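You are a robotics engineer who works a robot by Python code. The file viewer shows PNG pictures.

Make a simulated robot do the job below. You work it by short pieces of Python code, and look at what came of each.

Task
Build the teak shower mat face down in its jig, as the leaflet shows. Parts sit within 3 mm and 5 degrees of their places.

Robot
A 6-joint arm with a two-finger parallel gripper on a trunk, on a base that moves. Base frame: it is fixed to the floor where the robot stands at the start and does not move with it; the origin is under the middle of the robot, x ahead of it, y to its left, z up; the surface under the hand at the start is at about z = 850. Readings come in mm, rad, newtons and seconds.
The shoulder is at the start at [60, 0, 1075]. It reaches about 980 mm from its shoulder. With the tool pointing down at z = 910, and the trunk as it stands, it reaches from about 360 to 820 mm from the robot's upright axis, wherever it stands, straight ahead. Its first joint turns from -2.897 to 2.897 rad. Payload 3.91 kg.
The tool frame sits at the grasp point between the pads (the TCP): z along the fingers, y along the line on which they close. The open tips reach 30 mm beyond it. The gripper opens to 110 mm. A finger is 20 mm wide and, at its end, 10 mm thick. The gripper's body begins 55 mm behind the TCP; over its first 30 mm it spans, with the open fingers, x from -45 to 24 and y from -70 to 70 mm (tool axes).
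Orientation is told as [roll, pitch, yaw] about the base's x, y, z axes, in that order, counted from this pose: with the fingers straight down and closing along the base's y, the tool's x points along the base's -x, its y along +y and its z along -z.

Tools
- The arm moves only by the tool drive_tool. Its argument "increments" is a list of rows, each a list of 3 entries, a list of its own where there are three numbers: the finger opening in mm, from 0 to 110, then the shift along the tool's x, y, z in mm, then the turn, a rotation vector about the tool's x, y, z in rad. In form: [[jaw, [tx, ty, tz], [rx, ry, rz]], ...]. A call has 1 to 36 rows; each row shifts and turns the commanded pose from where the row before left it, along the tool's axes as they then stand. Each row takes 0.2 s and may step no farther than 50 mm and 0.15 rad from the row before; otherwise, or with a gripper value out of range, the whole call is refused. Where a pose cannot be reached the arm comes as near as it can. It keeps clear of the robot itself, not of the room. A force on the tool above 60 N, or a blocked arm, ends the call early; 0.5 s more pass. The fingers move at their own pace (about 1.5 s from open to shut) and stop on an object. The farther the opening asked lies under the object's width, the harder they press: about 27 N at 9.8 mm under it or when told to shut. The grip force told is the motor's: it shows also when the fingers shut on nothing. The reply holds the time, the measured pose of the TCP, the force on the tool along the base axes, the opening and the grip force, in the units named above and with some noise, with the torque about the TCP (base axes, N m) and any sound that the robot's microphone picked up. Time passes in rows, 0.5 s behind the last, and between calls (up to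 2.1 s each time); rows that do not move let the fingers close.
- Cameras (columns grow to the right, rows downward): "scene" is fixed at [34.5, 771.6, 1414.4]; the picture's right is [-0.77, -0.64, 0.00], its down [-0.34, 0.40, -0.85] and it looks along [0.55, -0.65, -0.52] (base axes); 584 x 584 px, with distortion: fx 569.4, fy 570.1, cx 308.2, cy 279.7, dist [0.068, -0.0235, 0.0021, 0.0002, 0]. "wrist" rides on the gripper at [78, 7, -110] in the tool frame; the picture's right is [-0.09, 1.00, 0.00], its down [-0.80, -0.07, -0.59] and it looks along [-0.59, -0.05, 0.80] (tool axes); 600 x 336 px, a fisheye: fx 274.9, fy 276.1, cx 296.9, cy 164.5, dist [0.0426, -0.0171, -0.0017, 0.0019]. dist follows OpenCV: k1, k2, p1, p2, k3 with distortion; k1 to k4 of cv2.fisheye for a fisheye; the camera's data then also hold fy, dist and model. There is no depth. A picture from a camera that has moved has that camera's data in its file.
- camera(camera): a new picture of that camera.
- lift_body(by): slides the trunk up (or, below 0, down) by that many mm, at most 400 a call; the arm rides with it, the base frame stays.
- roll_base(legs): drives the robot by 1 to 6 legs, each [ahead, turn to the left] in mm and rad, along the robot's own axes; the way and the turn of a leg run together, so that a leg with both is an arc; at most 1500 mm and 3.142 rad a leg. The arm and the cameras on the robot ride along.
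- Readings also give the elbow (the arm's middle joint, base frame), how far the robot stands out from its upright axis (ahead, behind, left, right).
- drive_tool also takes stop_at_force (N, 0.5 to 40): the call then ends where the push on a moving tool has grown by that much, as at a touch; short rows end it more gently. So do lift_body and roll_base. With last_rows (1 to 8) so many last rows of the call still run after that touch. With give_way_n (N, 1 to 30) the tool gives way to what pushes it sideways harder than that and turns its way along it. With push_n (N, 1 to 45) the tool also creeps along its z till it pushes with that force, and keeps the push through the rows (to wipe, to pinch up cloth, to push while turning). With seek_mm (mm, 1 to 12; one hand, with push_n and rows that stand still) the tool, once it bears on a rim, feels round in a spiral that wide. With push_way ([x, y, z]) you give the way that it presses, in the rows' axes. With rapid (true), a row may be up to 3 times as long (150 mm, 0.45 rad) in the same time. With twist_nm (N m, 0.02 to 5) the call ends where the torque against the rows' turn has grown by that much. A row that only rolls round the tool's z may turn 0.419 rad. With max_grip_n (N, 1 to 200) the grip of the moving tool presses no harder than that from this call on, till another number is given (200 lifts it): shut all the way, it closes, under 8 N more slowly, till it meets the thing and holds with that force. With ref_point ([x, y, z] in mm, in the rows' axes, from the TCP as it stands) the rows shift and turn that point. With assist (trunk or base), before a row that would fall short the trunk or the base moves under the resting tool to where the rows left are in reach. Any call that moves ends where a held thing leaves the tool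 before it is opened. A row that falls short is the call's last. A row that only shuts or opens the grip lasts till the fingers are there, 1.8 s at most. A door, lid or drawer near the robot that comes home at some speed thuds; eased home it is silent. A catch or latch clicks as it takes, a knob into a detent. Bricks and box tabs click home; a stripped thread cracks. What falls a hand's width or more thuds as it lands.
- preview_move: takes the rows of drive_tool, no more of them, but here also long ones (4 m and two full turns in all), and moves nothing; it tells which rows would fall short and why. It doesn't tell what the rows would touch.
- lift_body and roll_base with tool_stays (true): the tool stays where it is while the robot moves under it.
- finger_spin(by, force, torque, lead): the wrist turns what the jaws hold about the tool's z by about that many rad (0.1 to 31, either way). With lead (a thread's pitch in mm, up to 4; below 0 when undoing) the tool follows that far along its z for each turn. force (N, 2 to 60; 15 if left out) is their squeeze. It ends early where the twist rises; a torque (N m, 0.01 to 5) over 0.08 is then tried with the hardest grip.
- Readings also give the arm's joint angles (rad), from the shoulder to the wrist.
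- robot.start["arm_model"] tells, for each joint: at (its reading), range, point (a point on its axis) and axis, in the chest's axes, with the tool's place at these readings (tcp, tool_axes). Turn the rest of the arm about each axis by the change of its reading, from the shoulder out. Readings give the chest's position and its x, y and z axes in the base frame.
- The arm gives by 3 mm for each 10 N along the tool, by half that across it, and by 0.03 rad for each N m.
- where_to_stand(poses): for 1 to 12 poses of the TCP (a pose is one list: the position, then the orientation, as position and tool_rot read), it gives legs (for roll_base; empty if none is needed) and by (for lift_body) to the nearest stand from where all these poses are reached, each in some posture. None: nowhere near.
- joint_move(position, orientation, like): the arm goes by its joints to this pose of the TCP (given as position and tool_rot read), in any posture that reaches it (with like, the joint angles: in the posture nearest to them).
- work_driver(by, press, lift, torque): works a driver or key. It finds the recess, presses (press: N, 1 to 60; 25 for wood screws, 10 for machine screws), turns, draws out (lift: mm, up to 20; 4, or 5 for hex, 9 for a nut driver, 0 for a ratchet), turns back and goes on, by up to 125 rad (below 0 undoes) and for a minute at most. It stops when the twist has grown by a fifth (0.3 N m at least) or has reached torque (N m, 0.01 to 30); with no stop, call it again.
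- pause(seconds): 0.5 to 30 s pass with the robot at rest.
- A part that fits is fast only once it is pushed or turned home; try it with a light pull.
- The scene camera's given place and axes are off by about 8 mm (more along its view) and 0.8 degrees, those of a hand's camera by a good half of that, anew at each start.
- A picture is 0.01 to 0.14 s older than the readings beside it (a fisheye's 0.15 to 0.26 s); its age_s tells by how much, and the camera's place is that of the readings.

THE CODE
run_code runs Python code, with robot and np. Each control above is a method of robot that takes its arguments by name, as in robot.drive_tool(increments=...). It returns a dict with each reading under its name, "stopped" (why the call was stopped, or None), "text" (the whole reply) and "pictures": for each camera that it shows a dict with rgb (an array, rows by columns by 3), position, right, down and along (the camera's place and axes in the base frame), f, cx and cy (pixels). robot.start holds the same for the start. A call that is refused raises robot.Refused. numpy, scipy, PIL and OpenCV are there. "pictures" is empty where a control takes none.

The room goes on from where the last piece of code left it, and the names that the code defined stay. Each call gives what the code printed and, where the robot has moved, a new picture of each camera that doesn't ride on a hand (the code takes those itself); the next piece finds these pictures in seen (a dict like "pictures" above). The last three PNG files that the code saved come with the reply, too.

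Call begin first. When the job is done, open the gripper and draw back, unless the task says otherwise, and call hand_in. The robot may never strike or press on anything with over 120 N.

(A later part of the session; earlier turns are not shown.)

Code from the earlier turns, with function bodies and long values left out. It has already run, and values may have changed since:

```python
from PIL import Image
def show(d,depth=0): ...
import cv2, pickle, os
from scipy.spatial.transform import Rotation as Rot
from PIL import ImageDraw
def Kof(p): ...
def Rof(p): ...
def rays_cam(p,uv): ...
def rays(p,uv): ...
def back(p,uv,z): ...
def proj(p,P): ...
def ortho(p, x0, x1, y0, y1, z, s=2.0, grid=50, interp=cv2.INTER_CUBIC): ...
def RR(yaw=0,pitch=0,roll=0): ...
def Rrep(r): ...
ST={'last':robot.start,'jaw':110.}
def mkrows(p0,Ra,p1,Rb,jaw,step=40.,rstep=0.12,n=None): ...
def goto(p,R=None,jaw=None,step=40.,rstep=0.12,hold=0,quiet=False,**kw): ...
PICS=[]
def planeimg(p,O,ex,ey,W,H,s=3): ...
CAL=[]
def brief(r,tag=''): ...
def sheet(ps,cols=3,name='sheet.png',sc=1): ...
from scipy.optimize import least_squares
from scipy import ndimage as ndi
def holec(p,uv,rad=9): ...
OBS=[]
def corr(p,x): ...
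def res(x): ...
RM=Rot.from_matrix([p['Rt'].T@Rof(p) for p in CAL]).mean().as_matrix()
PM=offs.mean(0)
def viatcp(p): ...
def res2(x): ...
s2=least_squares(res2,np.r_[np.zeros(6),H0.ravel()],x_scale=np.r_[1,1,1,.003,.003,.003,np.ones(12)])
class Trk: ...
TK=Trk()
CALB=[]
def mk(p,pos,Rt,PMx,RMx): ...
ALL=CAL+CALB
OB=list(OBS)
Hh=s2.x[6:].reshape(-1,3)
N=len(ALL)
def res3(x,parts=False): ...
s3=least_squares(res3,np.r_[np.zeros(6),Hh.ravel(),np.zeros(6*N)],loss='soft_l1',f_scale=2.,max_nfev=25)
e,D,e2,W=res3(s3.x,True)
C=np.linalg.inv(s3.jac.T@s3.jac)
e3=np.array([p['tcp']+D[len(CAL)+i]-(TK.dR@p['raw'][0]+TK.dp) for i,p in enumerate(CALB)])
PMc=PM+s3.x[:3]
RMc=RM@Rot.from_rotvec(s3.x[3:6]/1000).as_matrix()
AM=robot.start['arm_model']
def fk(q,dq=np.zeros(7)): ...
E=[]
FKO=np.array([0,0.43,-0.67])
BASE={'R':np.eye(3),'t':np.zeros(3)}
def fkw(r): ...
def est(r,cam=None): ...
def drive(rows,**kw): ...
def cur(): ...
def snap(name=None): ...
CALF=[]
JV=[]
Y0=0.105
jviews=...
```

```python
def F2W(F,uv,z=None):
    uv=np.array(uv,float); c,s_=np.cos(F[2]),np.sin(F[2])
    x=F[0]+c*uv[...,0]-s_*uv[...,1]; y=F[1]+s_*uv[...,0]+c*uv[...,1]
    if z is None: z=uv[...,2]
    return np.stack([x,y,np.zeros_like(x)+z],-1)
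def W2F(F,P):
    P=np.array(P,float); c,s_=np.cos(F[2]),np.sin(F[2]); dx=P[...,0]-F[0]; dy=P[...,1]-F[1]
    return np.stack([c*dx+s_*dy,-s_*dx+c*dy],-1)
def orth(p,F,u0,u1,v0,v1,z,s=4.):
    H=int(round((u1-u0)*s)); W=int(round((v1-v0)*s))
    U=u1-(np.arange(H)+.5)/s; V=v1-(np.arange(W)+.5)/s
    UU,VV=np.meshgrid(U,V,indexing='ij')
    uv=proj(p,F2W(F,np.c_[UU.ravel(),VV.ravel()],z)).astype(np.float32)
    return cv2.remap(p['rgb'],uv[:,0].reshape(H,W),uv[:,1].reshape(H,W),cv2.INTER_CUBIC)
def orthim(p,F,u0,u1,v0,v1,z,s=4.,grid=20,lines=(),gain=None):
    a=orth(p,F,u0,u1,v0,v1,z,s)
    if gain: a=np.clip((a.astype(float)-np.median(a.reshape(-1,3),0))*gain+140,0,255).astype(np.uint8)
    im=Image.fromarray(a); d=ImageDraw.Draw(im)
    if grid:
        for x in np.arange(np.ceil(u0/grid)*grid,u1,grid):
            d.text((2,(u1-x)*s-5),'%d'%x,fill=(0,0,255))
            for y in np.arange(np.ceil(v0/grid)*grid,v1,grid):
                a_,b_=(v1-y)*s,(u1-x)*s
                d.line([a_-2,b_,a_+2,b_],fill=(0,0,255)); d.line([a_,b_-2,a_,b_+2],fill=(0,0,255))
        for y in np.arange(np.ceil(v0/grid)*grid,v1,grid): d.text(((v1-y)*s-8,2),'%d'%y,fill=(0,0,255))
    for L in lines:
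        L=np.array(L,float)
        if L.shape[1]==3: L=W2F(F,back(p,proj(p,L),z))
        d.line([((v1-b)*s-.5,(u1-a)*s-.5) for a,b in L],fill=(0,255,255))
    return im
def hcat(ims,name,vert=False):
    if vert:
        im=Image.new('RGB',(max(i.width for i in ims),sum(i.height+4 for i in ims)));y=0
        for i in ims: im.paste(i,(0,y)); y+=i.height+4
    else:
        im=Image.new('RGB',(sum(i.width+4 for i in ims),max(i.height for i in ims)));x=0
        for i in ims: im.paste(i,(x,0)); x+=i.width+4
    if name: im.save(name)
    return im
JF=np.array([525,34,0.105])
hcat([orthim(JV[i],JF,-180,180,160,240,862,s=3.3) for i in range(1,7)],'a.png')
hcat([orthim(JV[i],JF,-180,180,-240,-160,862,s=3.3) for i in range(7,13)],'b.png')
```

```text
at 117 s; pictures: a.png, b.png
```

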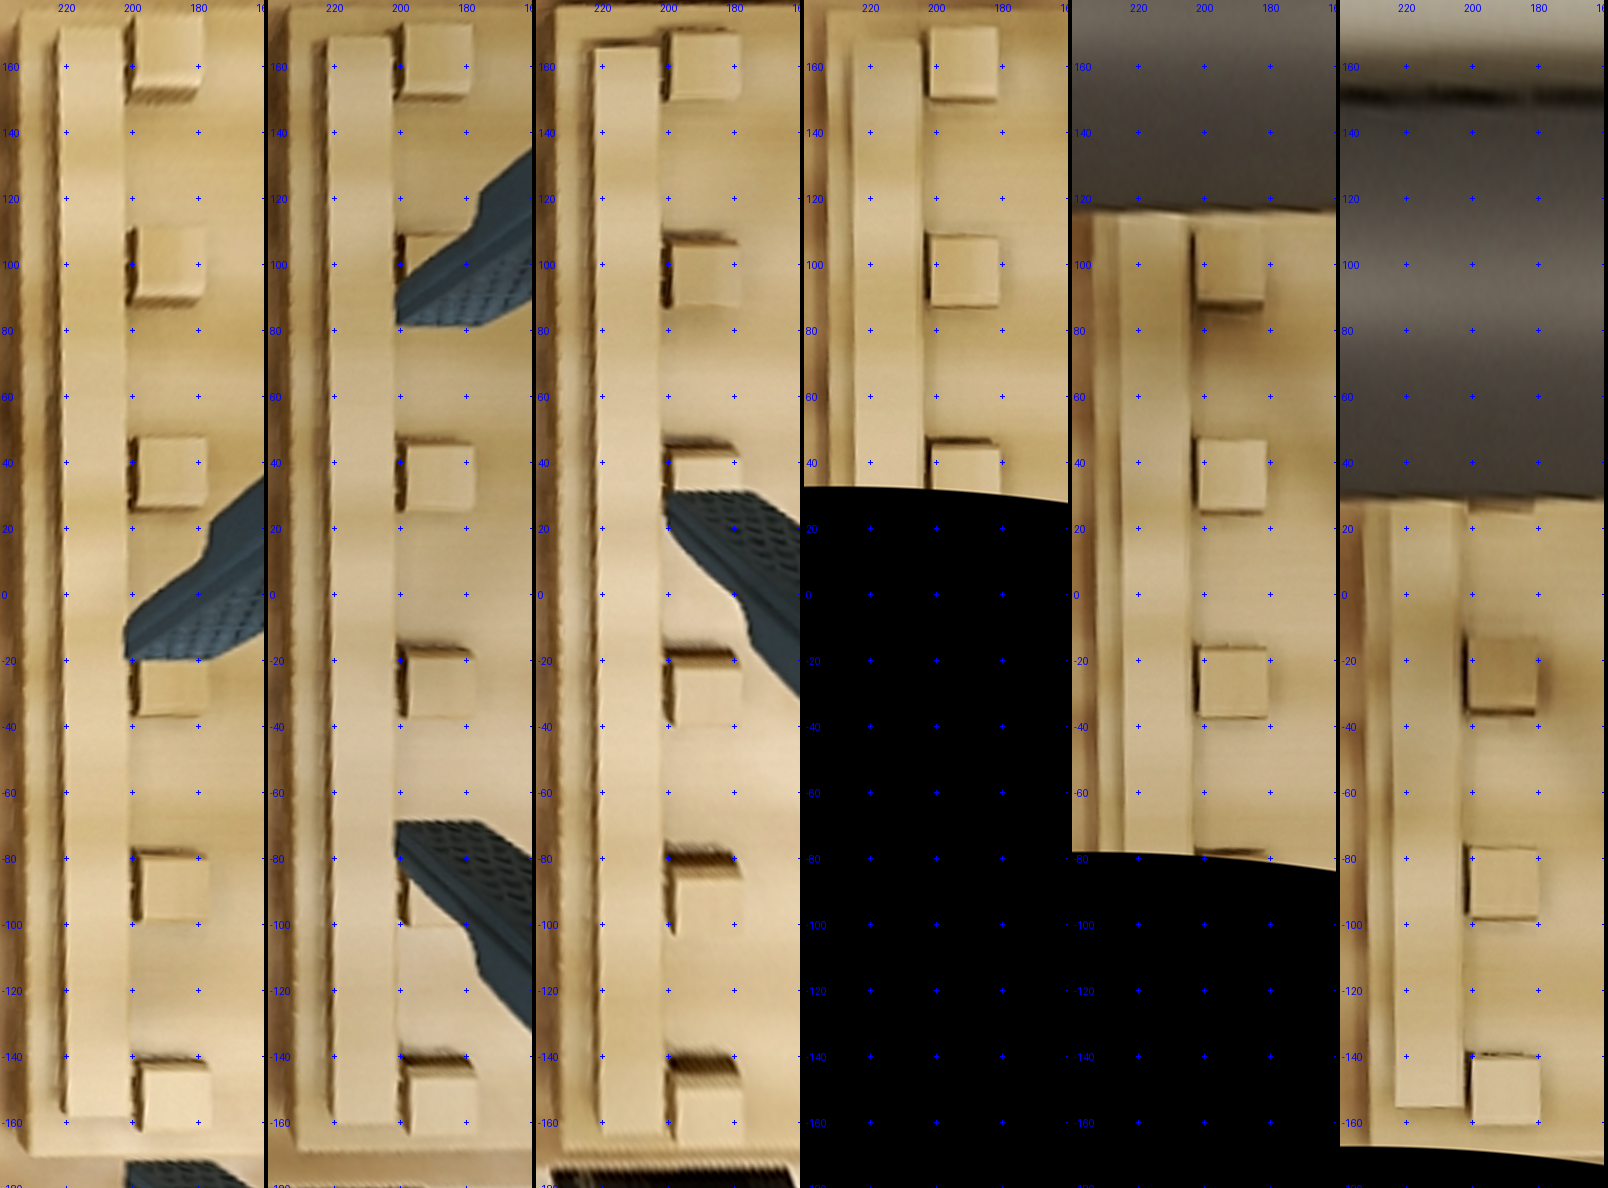

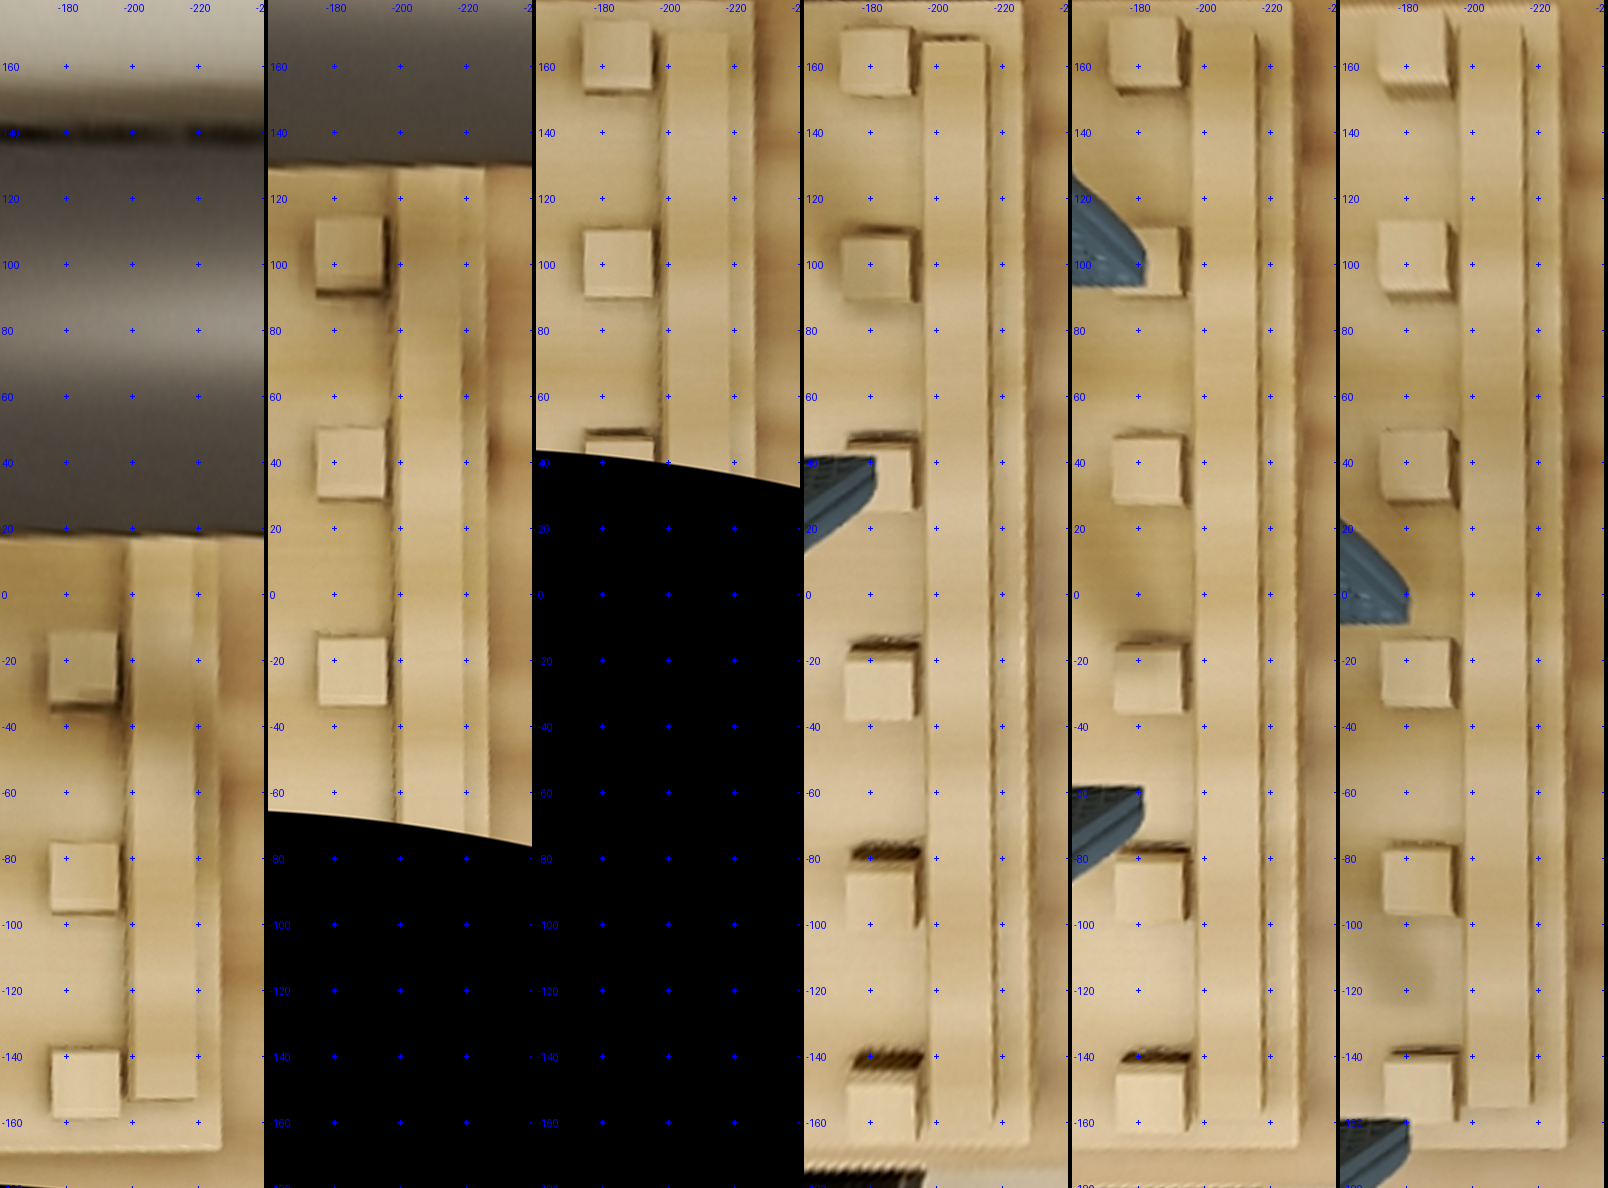

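```python
def gripmask(p):
    a=p['rgb'].astype(int); m=(a[...,0]-a[...,2])<12
    m[212:]=True; m|=(a.sum(2)<12)
    m=ndi.binary_opening(m,iterations=2); m[205:]=True
    m=ndi.binary_dilation(m,iterations=5); m[:4]=True
    return m
def edge_obs(p,Pts,Nrm,rng=2.0,thr=3.0,sign=0,chan=None):
    # Pts: 3D points on edges; Nrm: 3D outward normals. Returns indices, pixel positions and image normals of found edges
    if 'mask' not in p: p['mask']=gripmask(p)
    g=p['rgb'].astype(np.float32); g=g.mean(2) if chan is None else chan(g)
    ts=np.arange(-rng,rng+.01,0.1); out=[]
    Tn=np.cross(Nrm,[0,0,1.])
    uv0=proj(p,Pts); ok=(uv0[:,0]>5)&(uv0[:,0]<594)&(uv0[:,1]>5)&(uv0[:,1]<204)
    for i in np.nonzero(ok)[0]:
        if p['mask'][int(uv0[i,1]),int(uv0[i,0])]: continue
        P=Pts[i]+ts[:,None,None]*Nrm[i]+np.linspace(-2,2,5)[None,:,None]*Tn[i]
        uv=proj(p,P.reshape(-1,3)); pr=ndi.map_coordinates(g,[uv[:,1],uv[:,0]],order=1).reshape(len(ts),5).mean(1)
        gr=ndi.gaussian_filter1d(pr,3,order=1,mode='nearest')*10
        gr=np.abs(gr) if sign==0 else gr*sign
        k=np.argmax(gr)
        if k<3 or k>len(ts)-4 or gr[k]<thr: continue
        q=Pts[i]+ts[k]*Nrm[i]; a,b=proj(p,[q,q+Tn[i]]); t=(b-a)/np.linalg.norm(b-a)
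        out.append((i,a,np.array([-t[1],t[0]])))
    return out
def jigmodel(x):
    F=x[:3]; zt,bu,bv,pit,vc,vi,vo,zs=x[3:11]; P=[];Nn=[];tag=[]
    for sg in(1,-1):
        for k in range(6):
            uc=(k-2.5)*pit
            for f in(-.25,.25):
                for e in(1,-1):
                    P.append([uc+e*bu/2,sg*vc+f*bv,zt]);Nn.append([e,0,0]);tag.append(0)
                    P.append([uc+f*bu,sg*vc+e*bv/2,zt]);Nn.append([0,e,0]);tag.append(1)
        for k in range(5):
            for f in(-10,0,10):
                P.append([(k-2)*pit+f,sg*vi,zs]);Nn.append([0,-sg,0]);tag.append(2)
                P.append([(k-2)*pit+f,sg*vo,zs]);Nn.append([0,sg,0]);tag.append(3)
    return F2W(F,np.array(P)),F2W([0,0,F[2]],np.array(Nn,float)),np.array(tag)
def fitmodel(model,x0,ps,rngs=(2.5,1.6,1.3),sign=-1,free=None,xs=None,thr=4,chan=None,verbose=True):
    x=np.array(x0,float); free=np.arange(len(x)) if free is None else np.array(free)
    for rg in rngs:
        P,Nn,tag=model(x); O=[edge_obs(p,P,Nn,rg,thr,sign,chan) for p in ps]
        A=[(p,np.array([o[0] for o in oo]),np.array([o[1] for o in oo]),np.array([o[2] for o in oo])) for p,oo in zip(ps,O) if len(oo)]
        def f(y):
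            z=x.copy(); z[free]=y; P=model(z)[0]
            return np.concatenate([((proj(p,P[i])-a)*n).sum(1) for p,i,a,n in A]+[(y-np.array(x0)[free])*0.02])
        s=least_squares(f,x[free],loss='soft_l1',f_scale=0.3); x[free]=s.x
    if verbose: print(len(s.fun),'rms px %.2f med %.2f'%(np.sqrt(np.mean(s.fun**2)),np.median(np.abs(s.fun))),np.round(x,4).tolist())
    return x
x0=[*F2W(JF,[5.5,2],0)[:2],0.101,867.5,21,20,62,188,200,220,867.5]
JX=fitmodel(jigmodel,x0,JV[1:])
for sub in(JV[1:4]+JV[10:13],JV[4:10]): fitmodel(jigmodel,JX,sub,rngs=(1.3,))
JF=JX[:3].copy()
def jiglines(x):
    zt,bu,bv,pit,vc,vi,vo,zs=x[3:11];L=[]
    for sg in(1,-1):
        for k in range(6):
            uc=(k-2.5)*pit; L.append([[uc+a*bu/2,sg*vc+b*bv/2] for a,b in[(1,1),(1,-1),(-1,-1),(-1,1),(1,1)]])
        L.append([[-160,sg*vi],[160,sg*vi]]);L.append([[-160,sg*vo],[160,sg*vo]])
    return L
hcat([orthim(JV[i],JF,-180,180,160,240,JX[3],s=3.3,lines=jiglines(JX),grid=0) for i in (2,4,5)]+[orthim(JV[i],JF,-180,180,-240,-160,JX[3],s=3.3,lines=jiglines(JX),grid=0) for i in (7,9,11)],'a.png')
```

```text
685 rms px 0.54 med 0.34 [529.294, 37.1216, 0.1107, 866.1746, 20.0508, 20.0726, 61.9132, 187.629, 202.0835, 220.4875, 866.7785]
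427 rms px 0.41 med 0.25 [529.3953, 37.1446, 0.1106, 865.5008, 19.9008, 20.2085, 62.0238, 187.0564, 203.6397, 221.6104, 870.021]
269 rms px 0.51 med 0.29 [529.3548, 37.1919, 0.1109, 865.7308, 20.0474, 20.2289, 62.0049, 188.0268, 202.1662, 220.6778, 866.5464]
at 117 s; pictures: a.png
```

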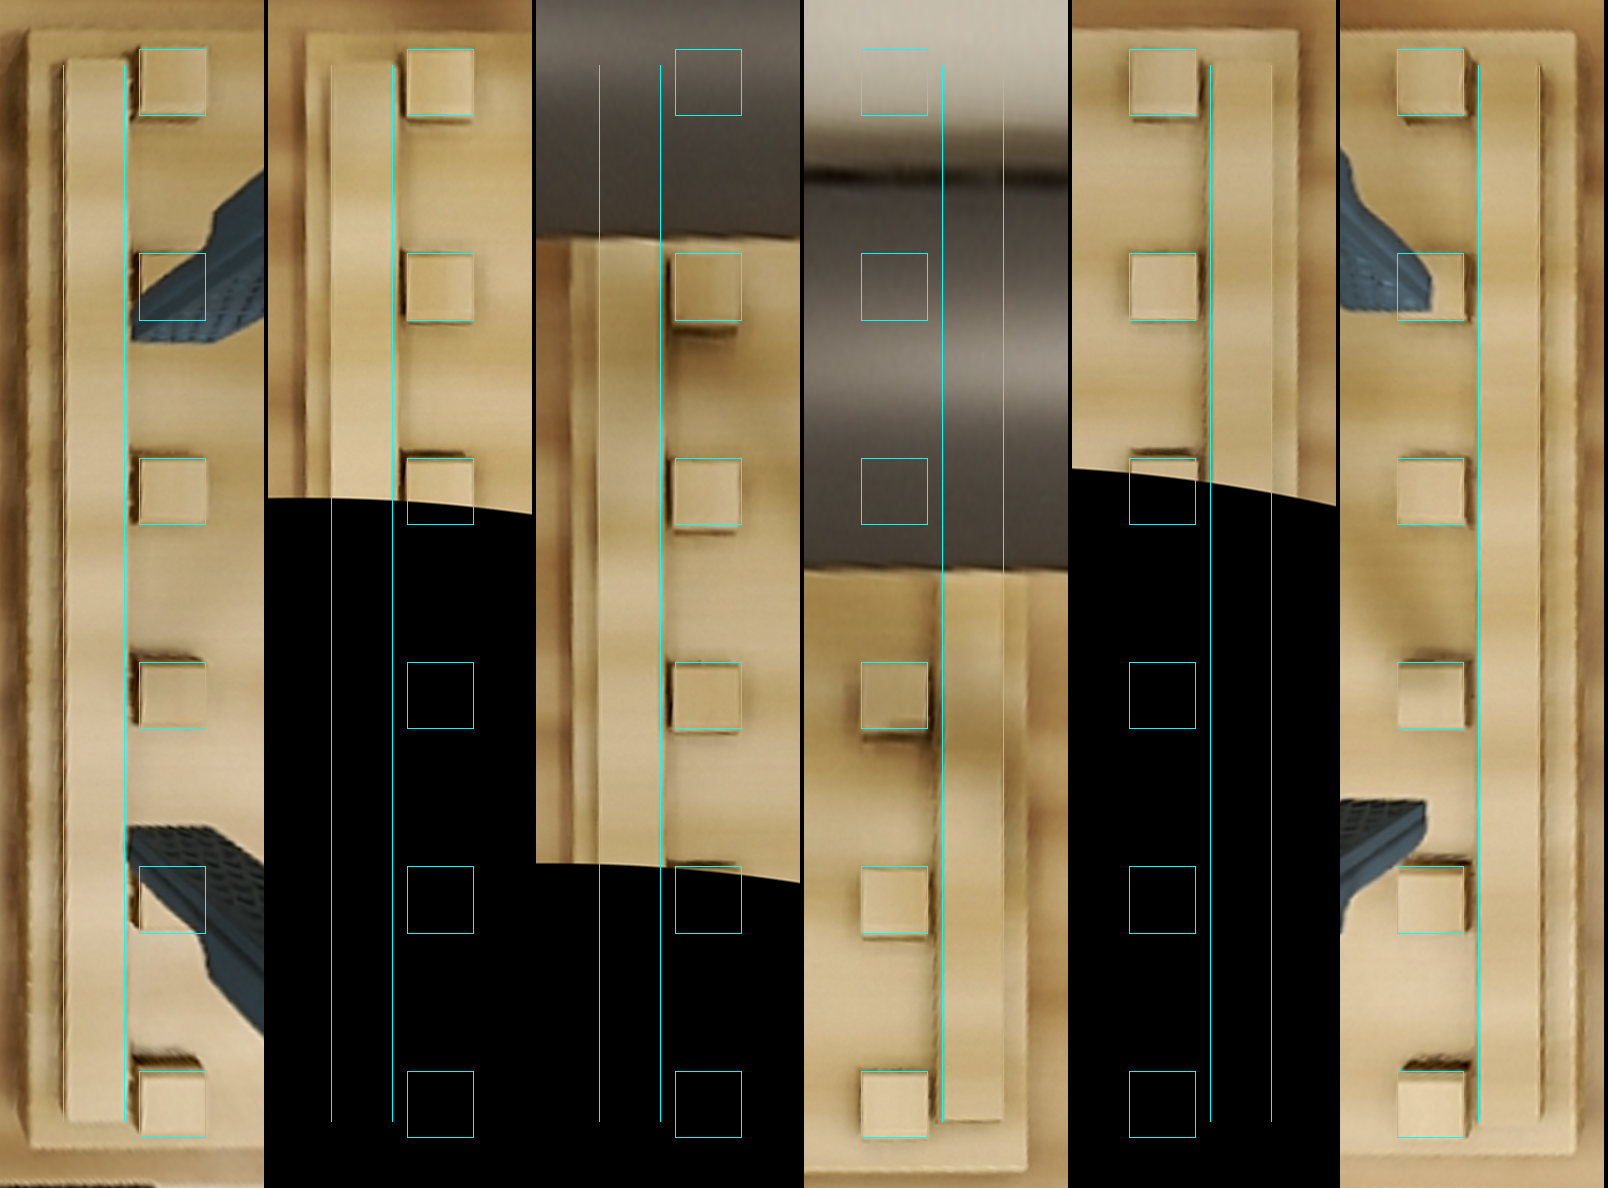

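```python
SV=[]
sviews=[([480,-310,1000],RR(0.1)),([600,-300,1000],RR(0.1)),([730,-290,1000],RR(0.1)),([790,-340,1050],RR(0.1,-0.3)),([780,-90,1000],RR(0.1,0)),([840,-120,1000],RR(0.1,-0.3)),([650,-470,1050],RR(0.1,-0.1)),([500,-520,1000],RR(0.1)),([620,-380,1100],RR(-1.4))]
for P,R in sviews:
    r=goto(P,R,quiet=True); SV.append(snap()); print(SV[-1]['tcp']-P,end=' ')
sheet(SV)
I0=np.array([0,0,0.])
orthim(SV[-1],I0,380,1050,-650,150,872,s=1.7,grid=50).save('a.png')
```

```text
[-0.05 -0.25  0.43] [-0.74 -0.14 -0.59] [ 0.39  0.54 -0.59] [ 0.17  0.74 -1.17] [-0.41 -1.14 -0.35] [0.12 0.74 2.36] [-1.59 -0.1  -0.6 ] [ 0.31  0.68 -0.24] [0.3  0.98 0.73]
at 139 s; pictures: scene, sheet.png, a.png
```

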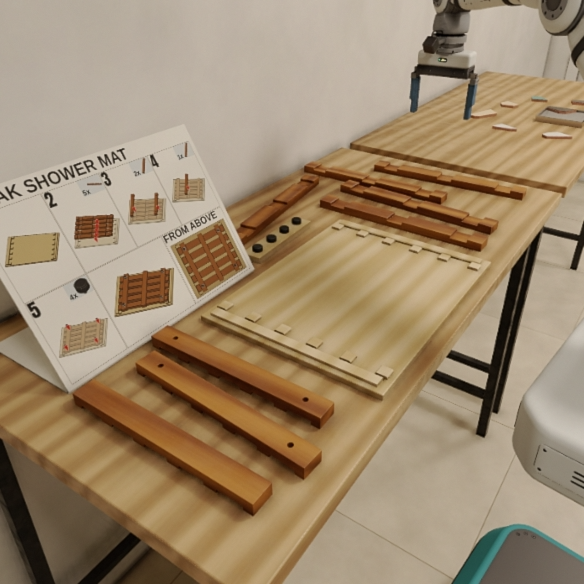

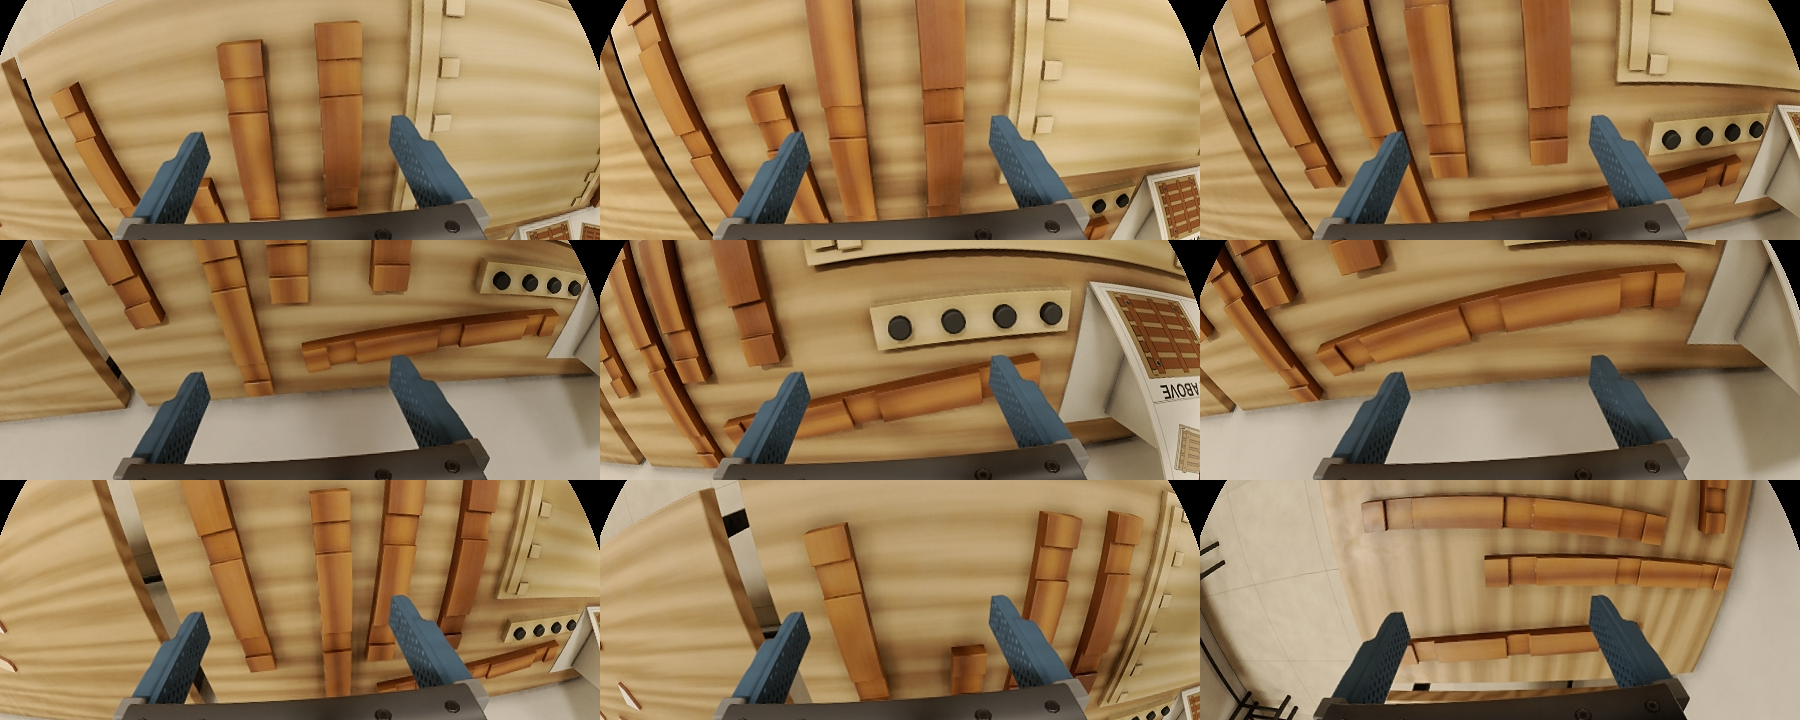

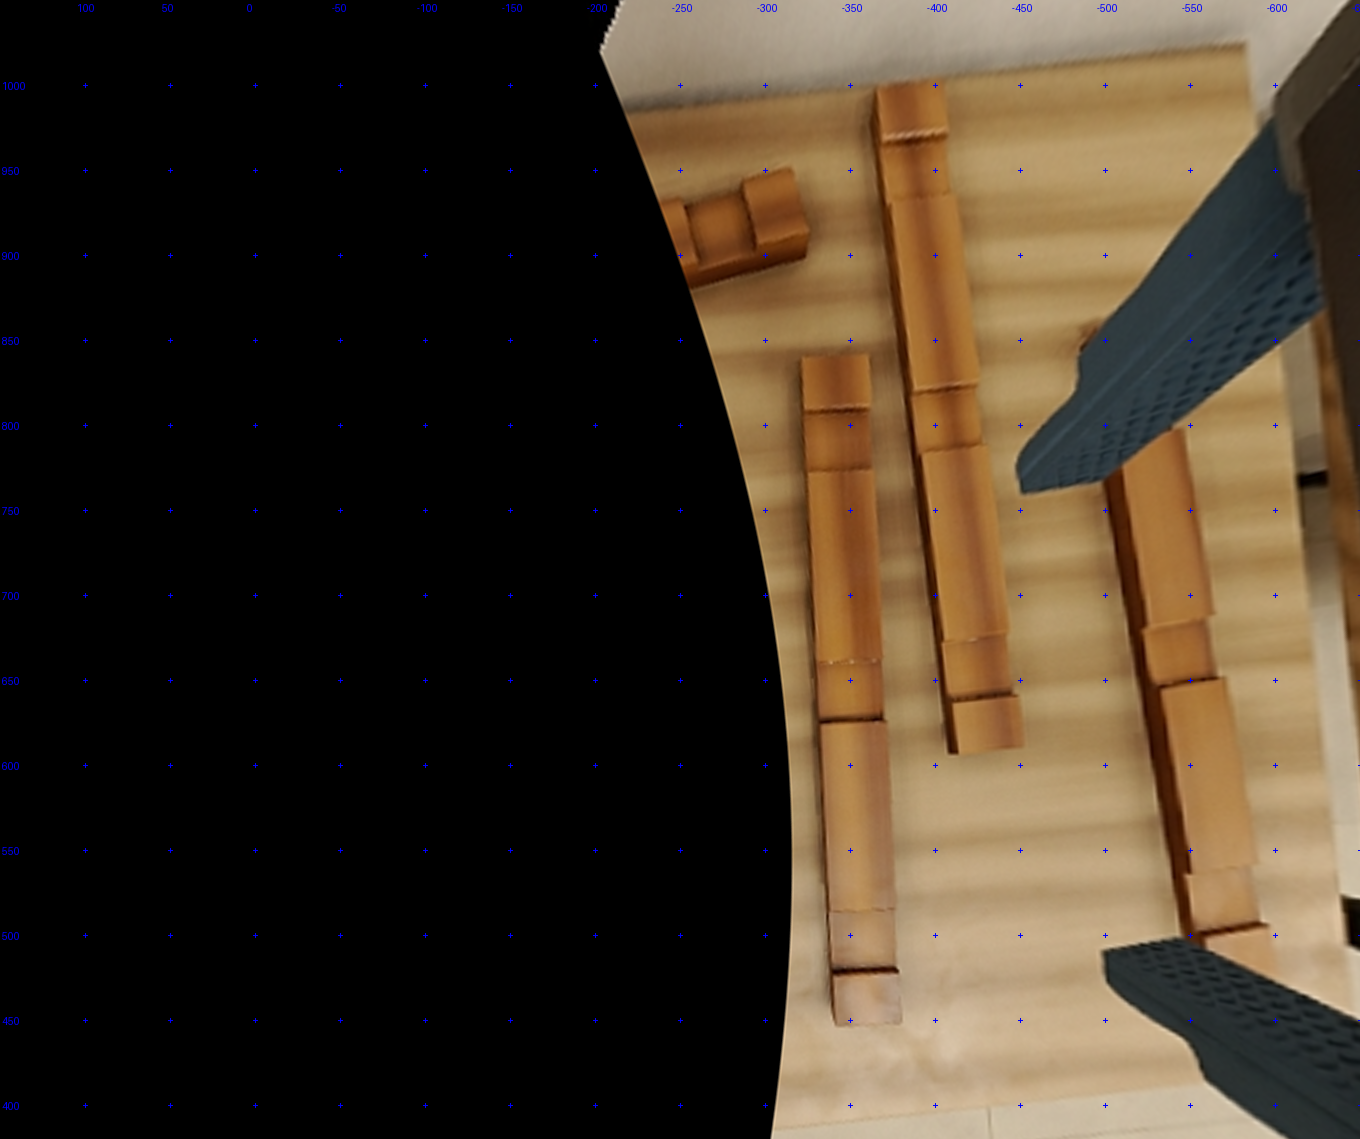

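```python
sviews=[([640,-310,1000],RR(-1.47)),([500,-330,960],RR(-1.47)),([750,-300,960],RR(-1.47)),([740,-290,980],RR(0.1)),([730,-290,960],RR(1.67)),([620,-290,1000],RR(1.67)),([490,-310,960],RR(1.67)),([460,-280,960],RR(0.1))]
for P,R in sviews:
    r=goto(P,R,quiet=True); SV.append(snap()); print(SV[-1]['tcp']-P,end=' ')
S1=np.array([627,-254,0.105])
hcat([orthim(SV[i],S1,-215,215,-40,40,872,s=2.6,grid=20) for i in (0,1,2,9,10,11,13,14,15)],'a.png')
```

```text
[ 0.29 -1.01  2.15] [-1.15  0.34 -1.92] [1.04 0.84 0.76] [-0.22 -1.39  0.83] [-0.63  0.81 -0.58] [-0.39  0.6   0.12] [ 0.66 -0.36  1.33] [-0.31 -0.83 -0.03]
at 159 s; pictures: scene, a.png
```

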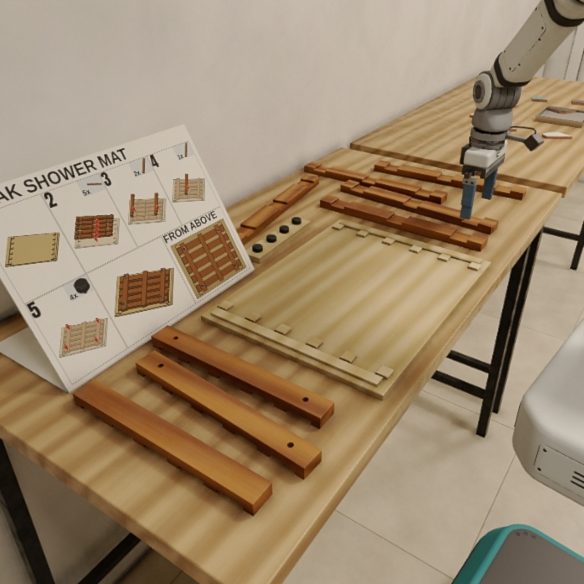

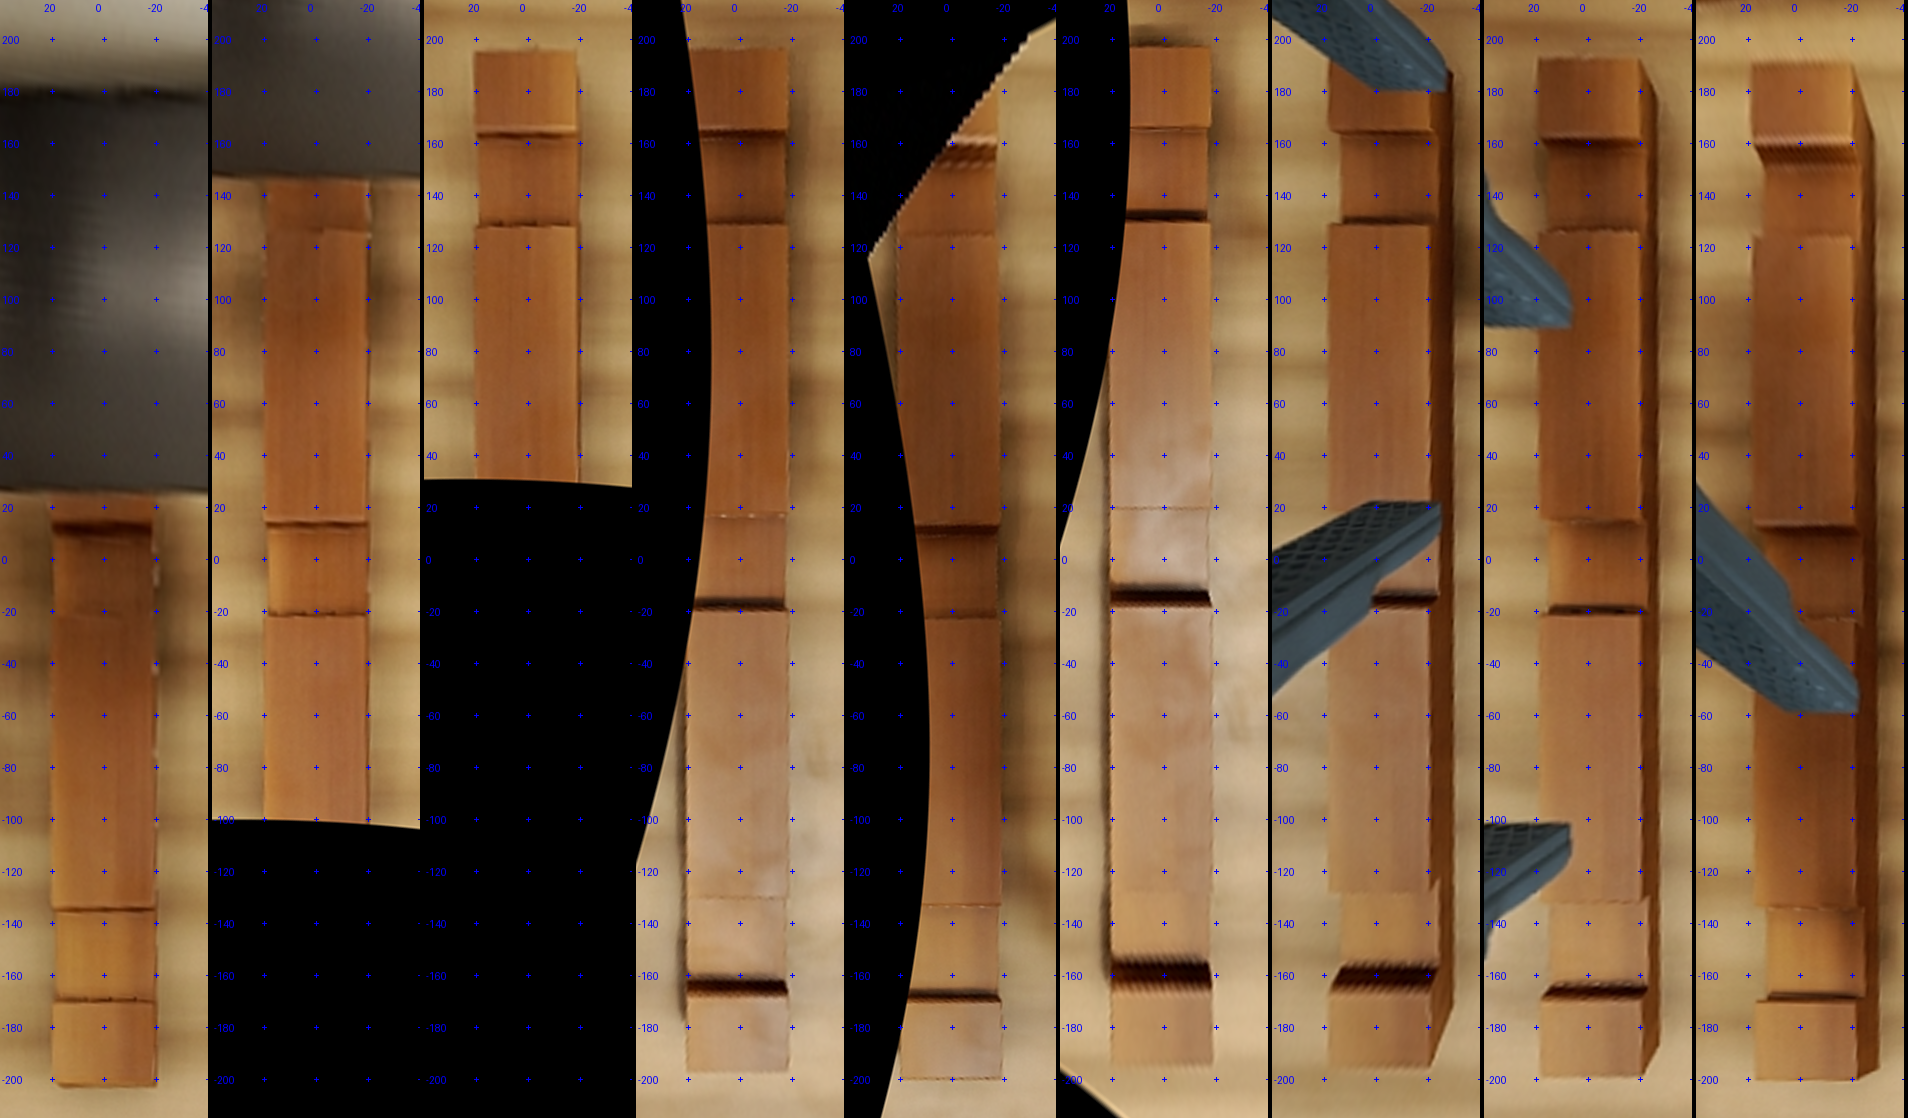

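```python
def fitmodel(model,x0,ps,rngs=(3.5,2,1.5),free=None,thr=4,chan=lambda g:g[...,1],verbose=True,ret=False):
    # tag 0: top silhouette edge, 1: bottom edge of a face we see, 2: any edge any sign
    x=np.array(x0,float); free=np.arange(len(x)) if free is None else np.array(free)
    for rg in rngs:
        P,Nn,tag=model(x); A=[]
        for p in ps:
            dd=((p['position']-P)*Nn).sum(1); dist=np.linalg.norm(p['position']-P,axis=1)
            idx=np.nonzero((((tag==0)&(dd<-2))|((tag==1)&(dd>15)))&(dist<380))[0]
            if not len(idx): continue
            oo=edge_obs(p,P[idx],Nn[idx],rg,thr,1,chan)
            if len(oo): A.append((p,idx[[o[0] for o in oo]],np.array([o[1] for o in oo]),np.array([o[2] for o in oo])))
        def f(y):
            z=x.copy(); z[free]=y; P=model(z)[0]
            return np.concatenate([((proj(p,P[i])-a)*n).sum(1) for p,i,a,n in A]+[(y-np.array(x0)[free])*0.02])
        s=least_squares(f,x[free],loss='soft_l1',f_scale=0.3); x[free]=s.x
    if verbose:
        sd=np.sqrt(np.diag(np.linalg.inv(s.jac.T@s.jac)))*0.4
        print(len(s.fun),'rms %.2f med %.2f'%(np.sqrt(np.mean(s.fun**2)),np.median(np.abs(s.fun))),np.round(x,4).tolist(),'sd',np.round(sd,3).tolist())
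    return x
def slatmodel(x):
    F=x[:3]; L,W,zt,zb=x[3:7]; P=[];Nn=[];tag=[]
    us=[s_*u for s_ in(1,-1) for u in(30,50,70,90,110,120,175,190)]
    for e in(1,-1):
        for u in us:
            P+=[[u,e*W/2,zt],[u,e*W/2,zb]];Nn+=[[0,e,0]]*2;tag+=[0,1]
        for v in(-14,-7,0,7,14):
            P+=[[e*L/2,v,zt],[e*L/2,v,zb]];Nn+=[[e,0,0]]*2;tag+=[0,1]
    return F2W(F,np.array(P)),F2W([0,0,F[2]],np.array(Nn,float)),np.array(tag)
X1=fitmodel(slatmodel,[624,-254,0.105,400,40,868.5,849],SV)
X2=fitmodel(slatmodel,[644,-351,0.05,400,40,868.5,849],SV)
X3=fitmodel(slatmodel,[807,-409,0.12,400,40,868.5,849],SV,rngs=(5,3,1.5),free=[0,1,2])
X4=fitmodel(slatmodel,[667,-548,0.165,400,40,868.5,849],SV,rngs=(5,3,1.5),free=[0,1,2])
hcat([orthim(SV[i],I0,780,1000,-350,120,869,s=3,grid=50) for i in (4,5)],'a.png',True)
```

```text
263 rms 0.58 med 0.37 [625.6157, -253.0991, 0.1079, 401.5247, 41.1724, 867.3464, 850.3684] sd [0.097, 0.074, 0.0, 0.316, 0.209, 0.246, 0.258]
317 rms 0.58 med 0.45 [645.0655, -350.7941, 0.0534, 402.2068, 39.9387, 868.3997, 850.3449] sd [0.161, 0.066, 0.0, 0.388, 0.206, 0.225, 0.315]
137 rms 0.44 med 0.34 [806.5951, -409.7186, 0.1272, 400.0, 40.0, 868.5, 849.0] sd [0.118, 0.13, 0.001]
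100 rms 0.34 med 0.23 [667.2968, -551.0124, 0.176, 400.0, 40.0, 868.5, 849.0] sd [0.174, 0.094, 0.001]
at 159 s; pictures: a.png
```

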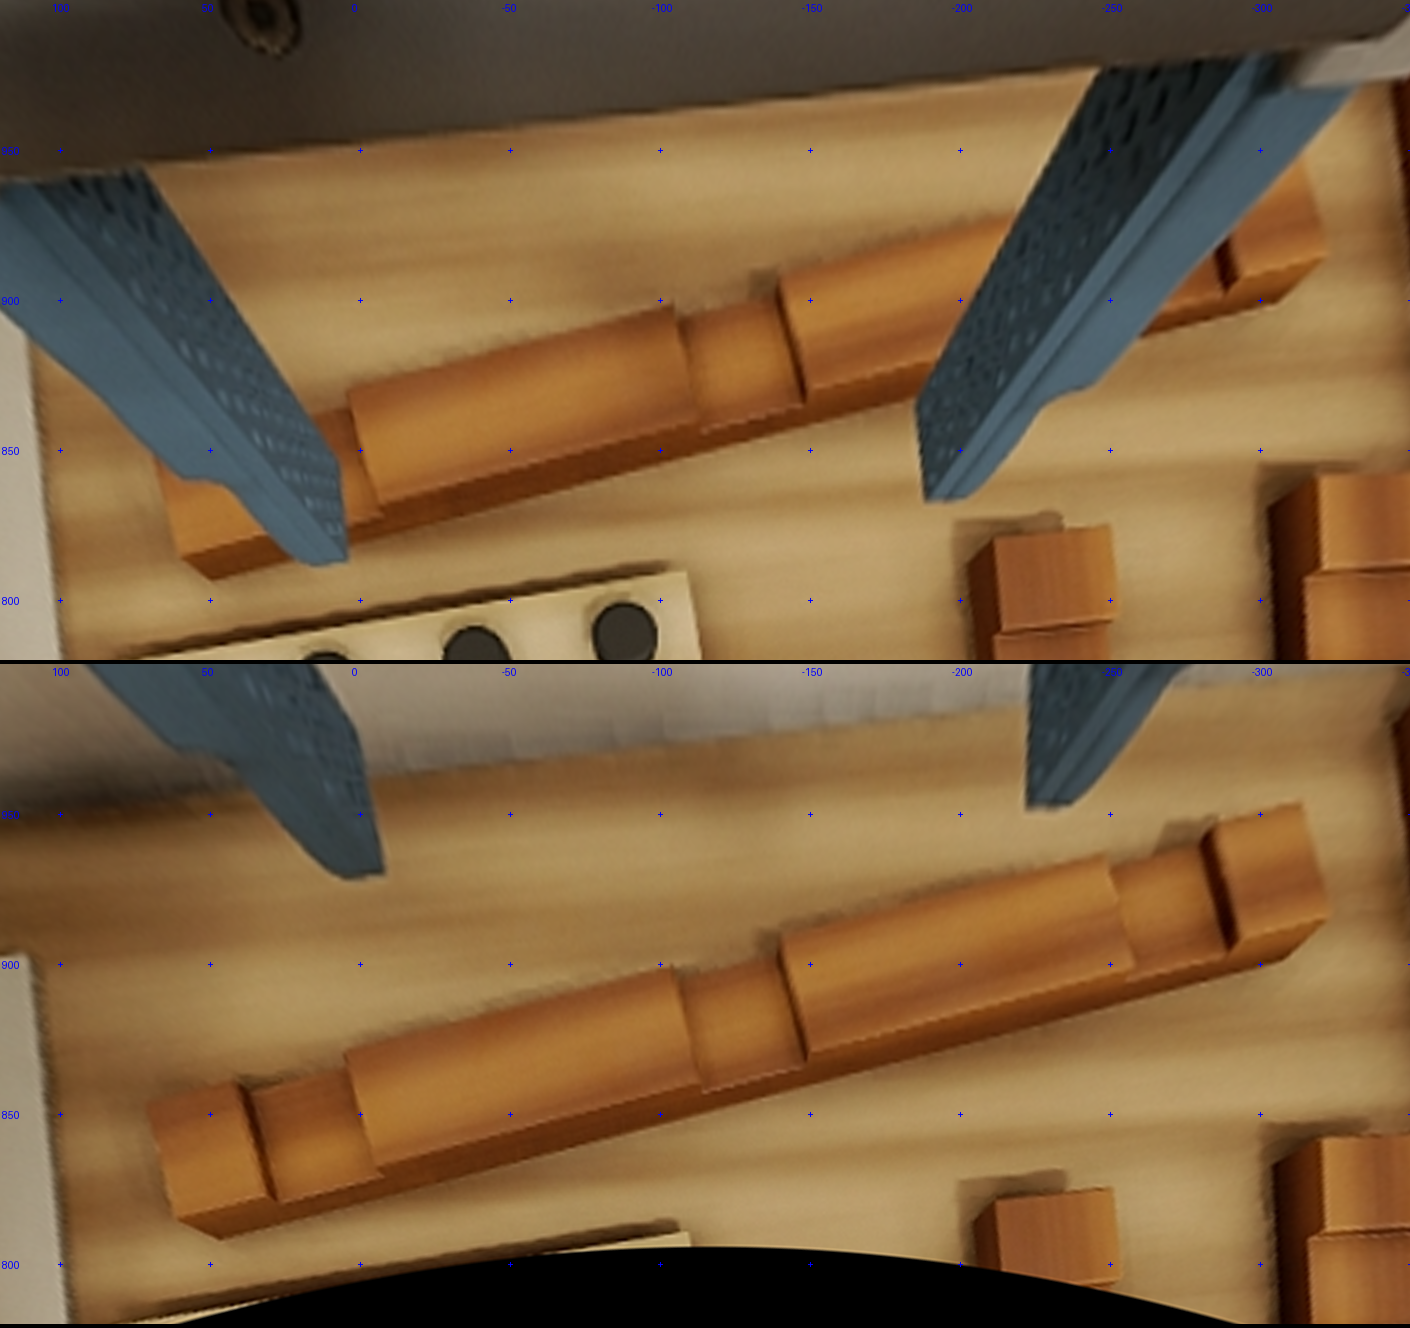

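```python
X5=fitmodel(slatmodel,[884.5,-127,-1.315,400,40,868.3,850.3],SV,rngs=(5,3,1.5),free=[0,1,2])
def railmodel(x):
    F=x[:3]; L,W,zt,zb=x[3:7]; P=[];Nn=[];tag=[]
    for e in(1,-1):
        for u in np.arange(-150,151,20.):
            P+=[[u,e*W/2,zt]];Nn+=[[0,e,0]];tag+=[0]
        for u in(-153,-93,-31,31,93,153):
            P+=[[u,e*W/2,zb]];Nn+=[[0,e,0]];tag+=[1]
        for v in(-11,-5,0,5,11):
            P+=[[e*L/2,v,zt],[e*L/2,v,zb]];Nn+=[[e,0,0]]*2;tag+=[0,1]
    return F2W(F,np.array(P)),F2W([0,0,F[2]],np.array(Nn,float)),np.array(tag)
HH=s3.x[6:18].reshape(4,3)
def hf(a,b): return [*(a+b)[:2]/2,np.arctan2(*(b-a)[[1,0]])]
print(hf(HH[0],HH[1]),hf(HH[2],HH[3]))
RA=fitmodel(railmodel,hf(HH[0],HH[1])+[320,34,871.5,850.3],CALF)
RB=fitmodel(railmodel,hf(HH[2],HH[3])+[320,34,871.5,850.3],CALF)
hcat([orthim(CALF[i],I0,320,690,290,530,871.5,s=2.6,grid=50) for i in (9,8)],'a.png')
for b in([90,-200],[80,-170]):
    print([round(float(np.hypot(x[0]-b[0],x[1]-b[1]))) for x in(X1,X2,X3,X4,X5,F2W(JF,[-124,0],0),F2W(JF,[124,0],0))])
```

```text
109 rms 0.41 med 0.29 [884.9977, -127.0901, -1.3131, 400.0, 40.0, 868.3, 850.3] sd [0.096, 0.146, 0.001]
[np.float64(524.8281237679086), np.float64(345.4597946224609), np.float64(0.11357750366787871)] [np.float64(487.64505058093494), np.float64(410.1889205338049), np.float64(0.04468698976888167)]
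519 rms 0.39 med 0.22 [525.2899, 345.7494, 0.1149, 320.3711, 36.3974, 871.2011, 851.2232] sd [0.088, 0.04, 0.0, 0.229, 0.14, 0.117, 0.25]
459 rms 0.58 med 0.42 [488.4832, 410.815, 0.0487, 321.6179, 36.2846, 870.6562, 850.3529] sd [0.06, 0.051, 0.0, 0.172, 0.149, 0.15, 0.25]
[538, 575, 747, 676, 798, 387, 616]
[552, 593, 765, 700, 806, 379, 614]
at 159 s; pictures: a.png
```

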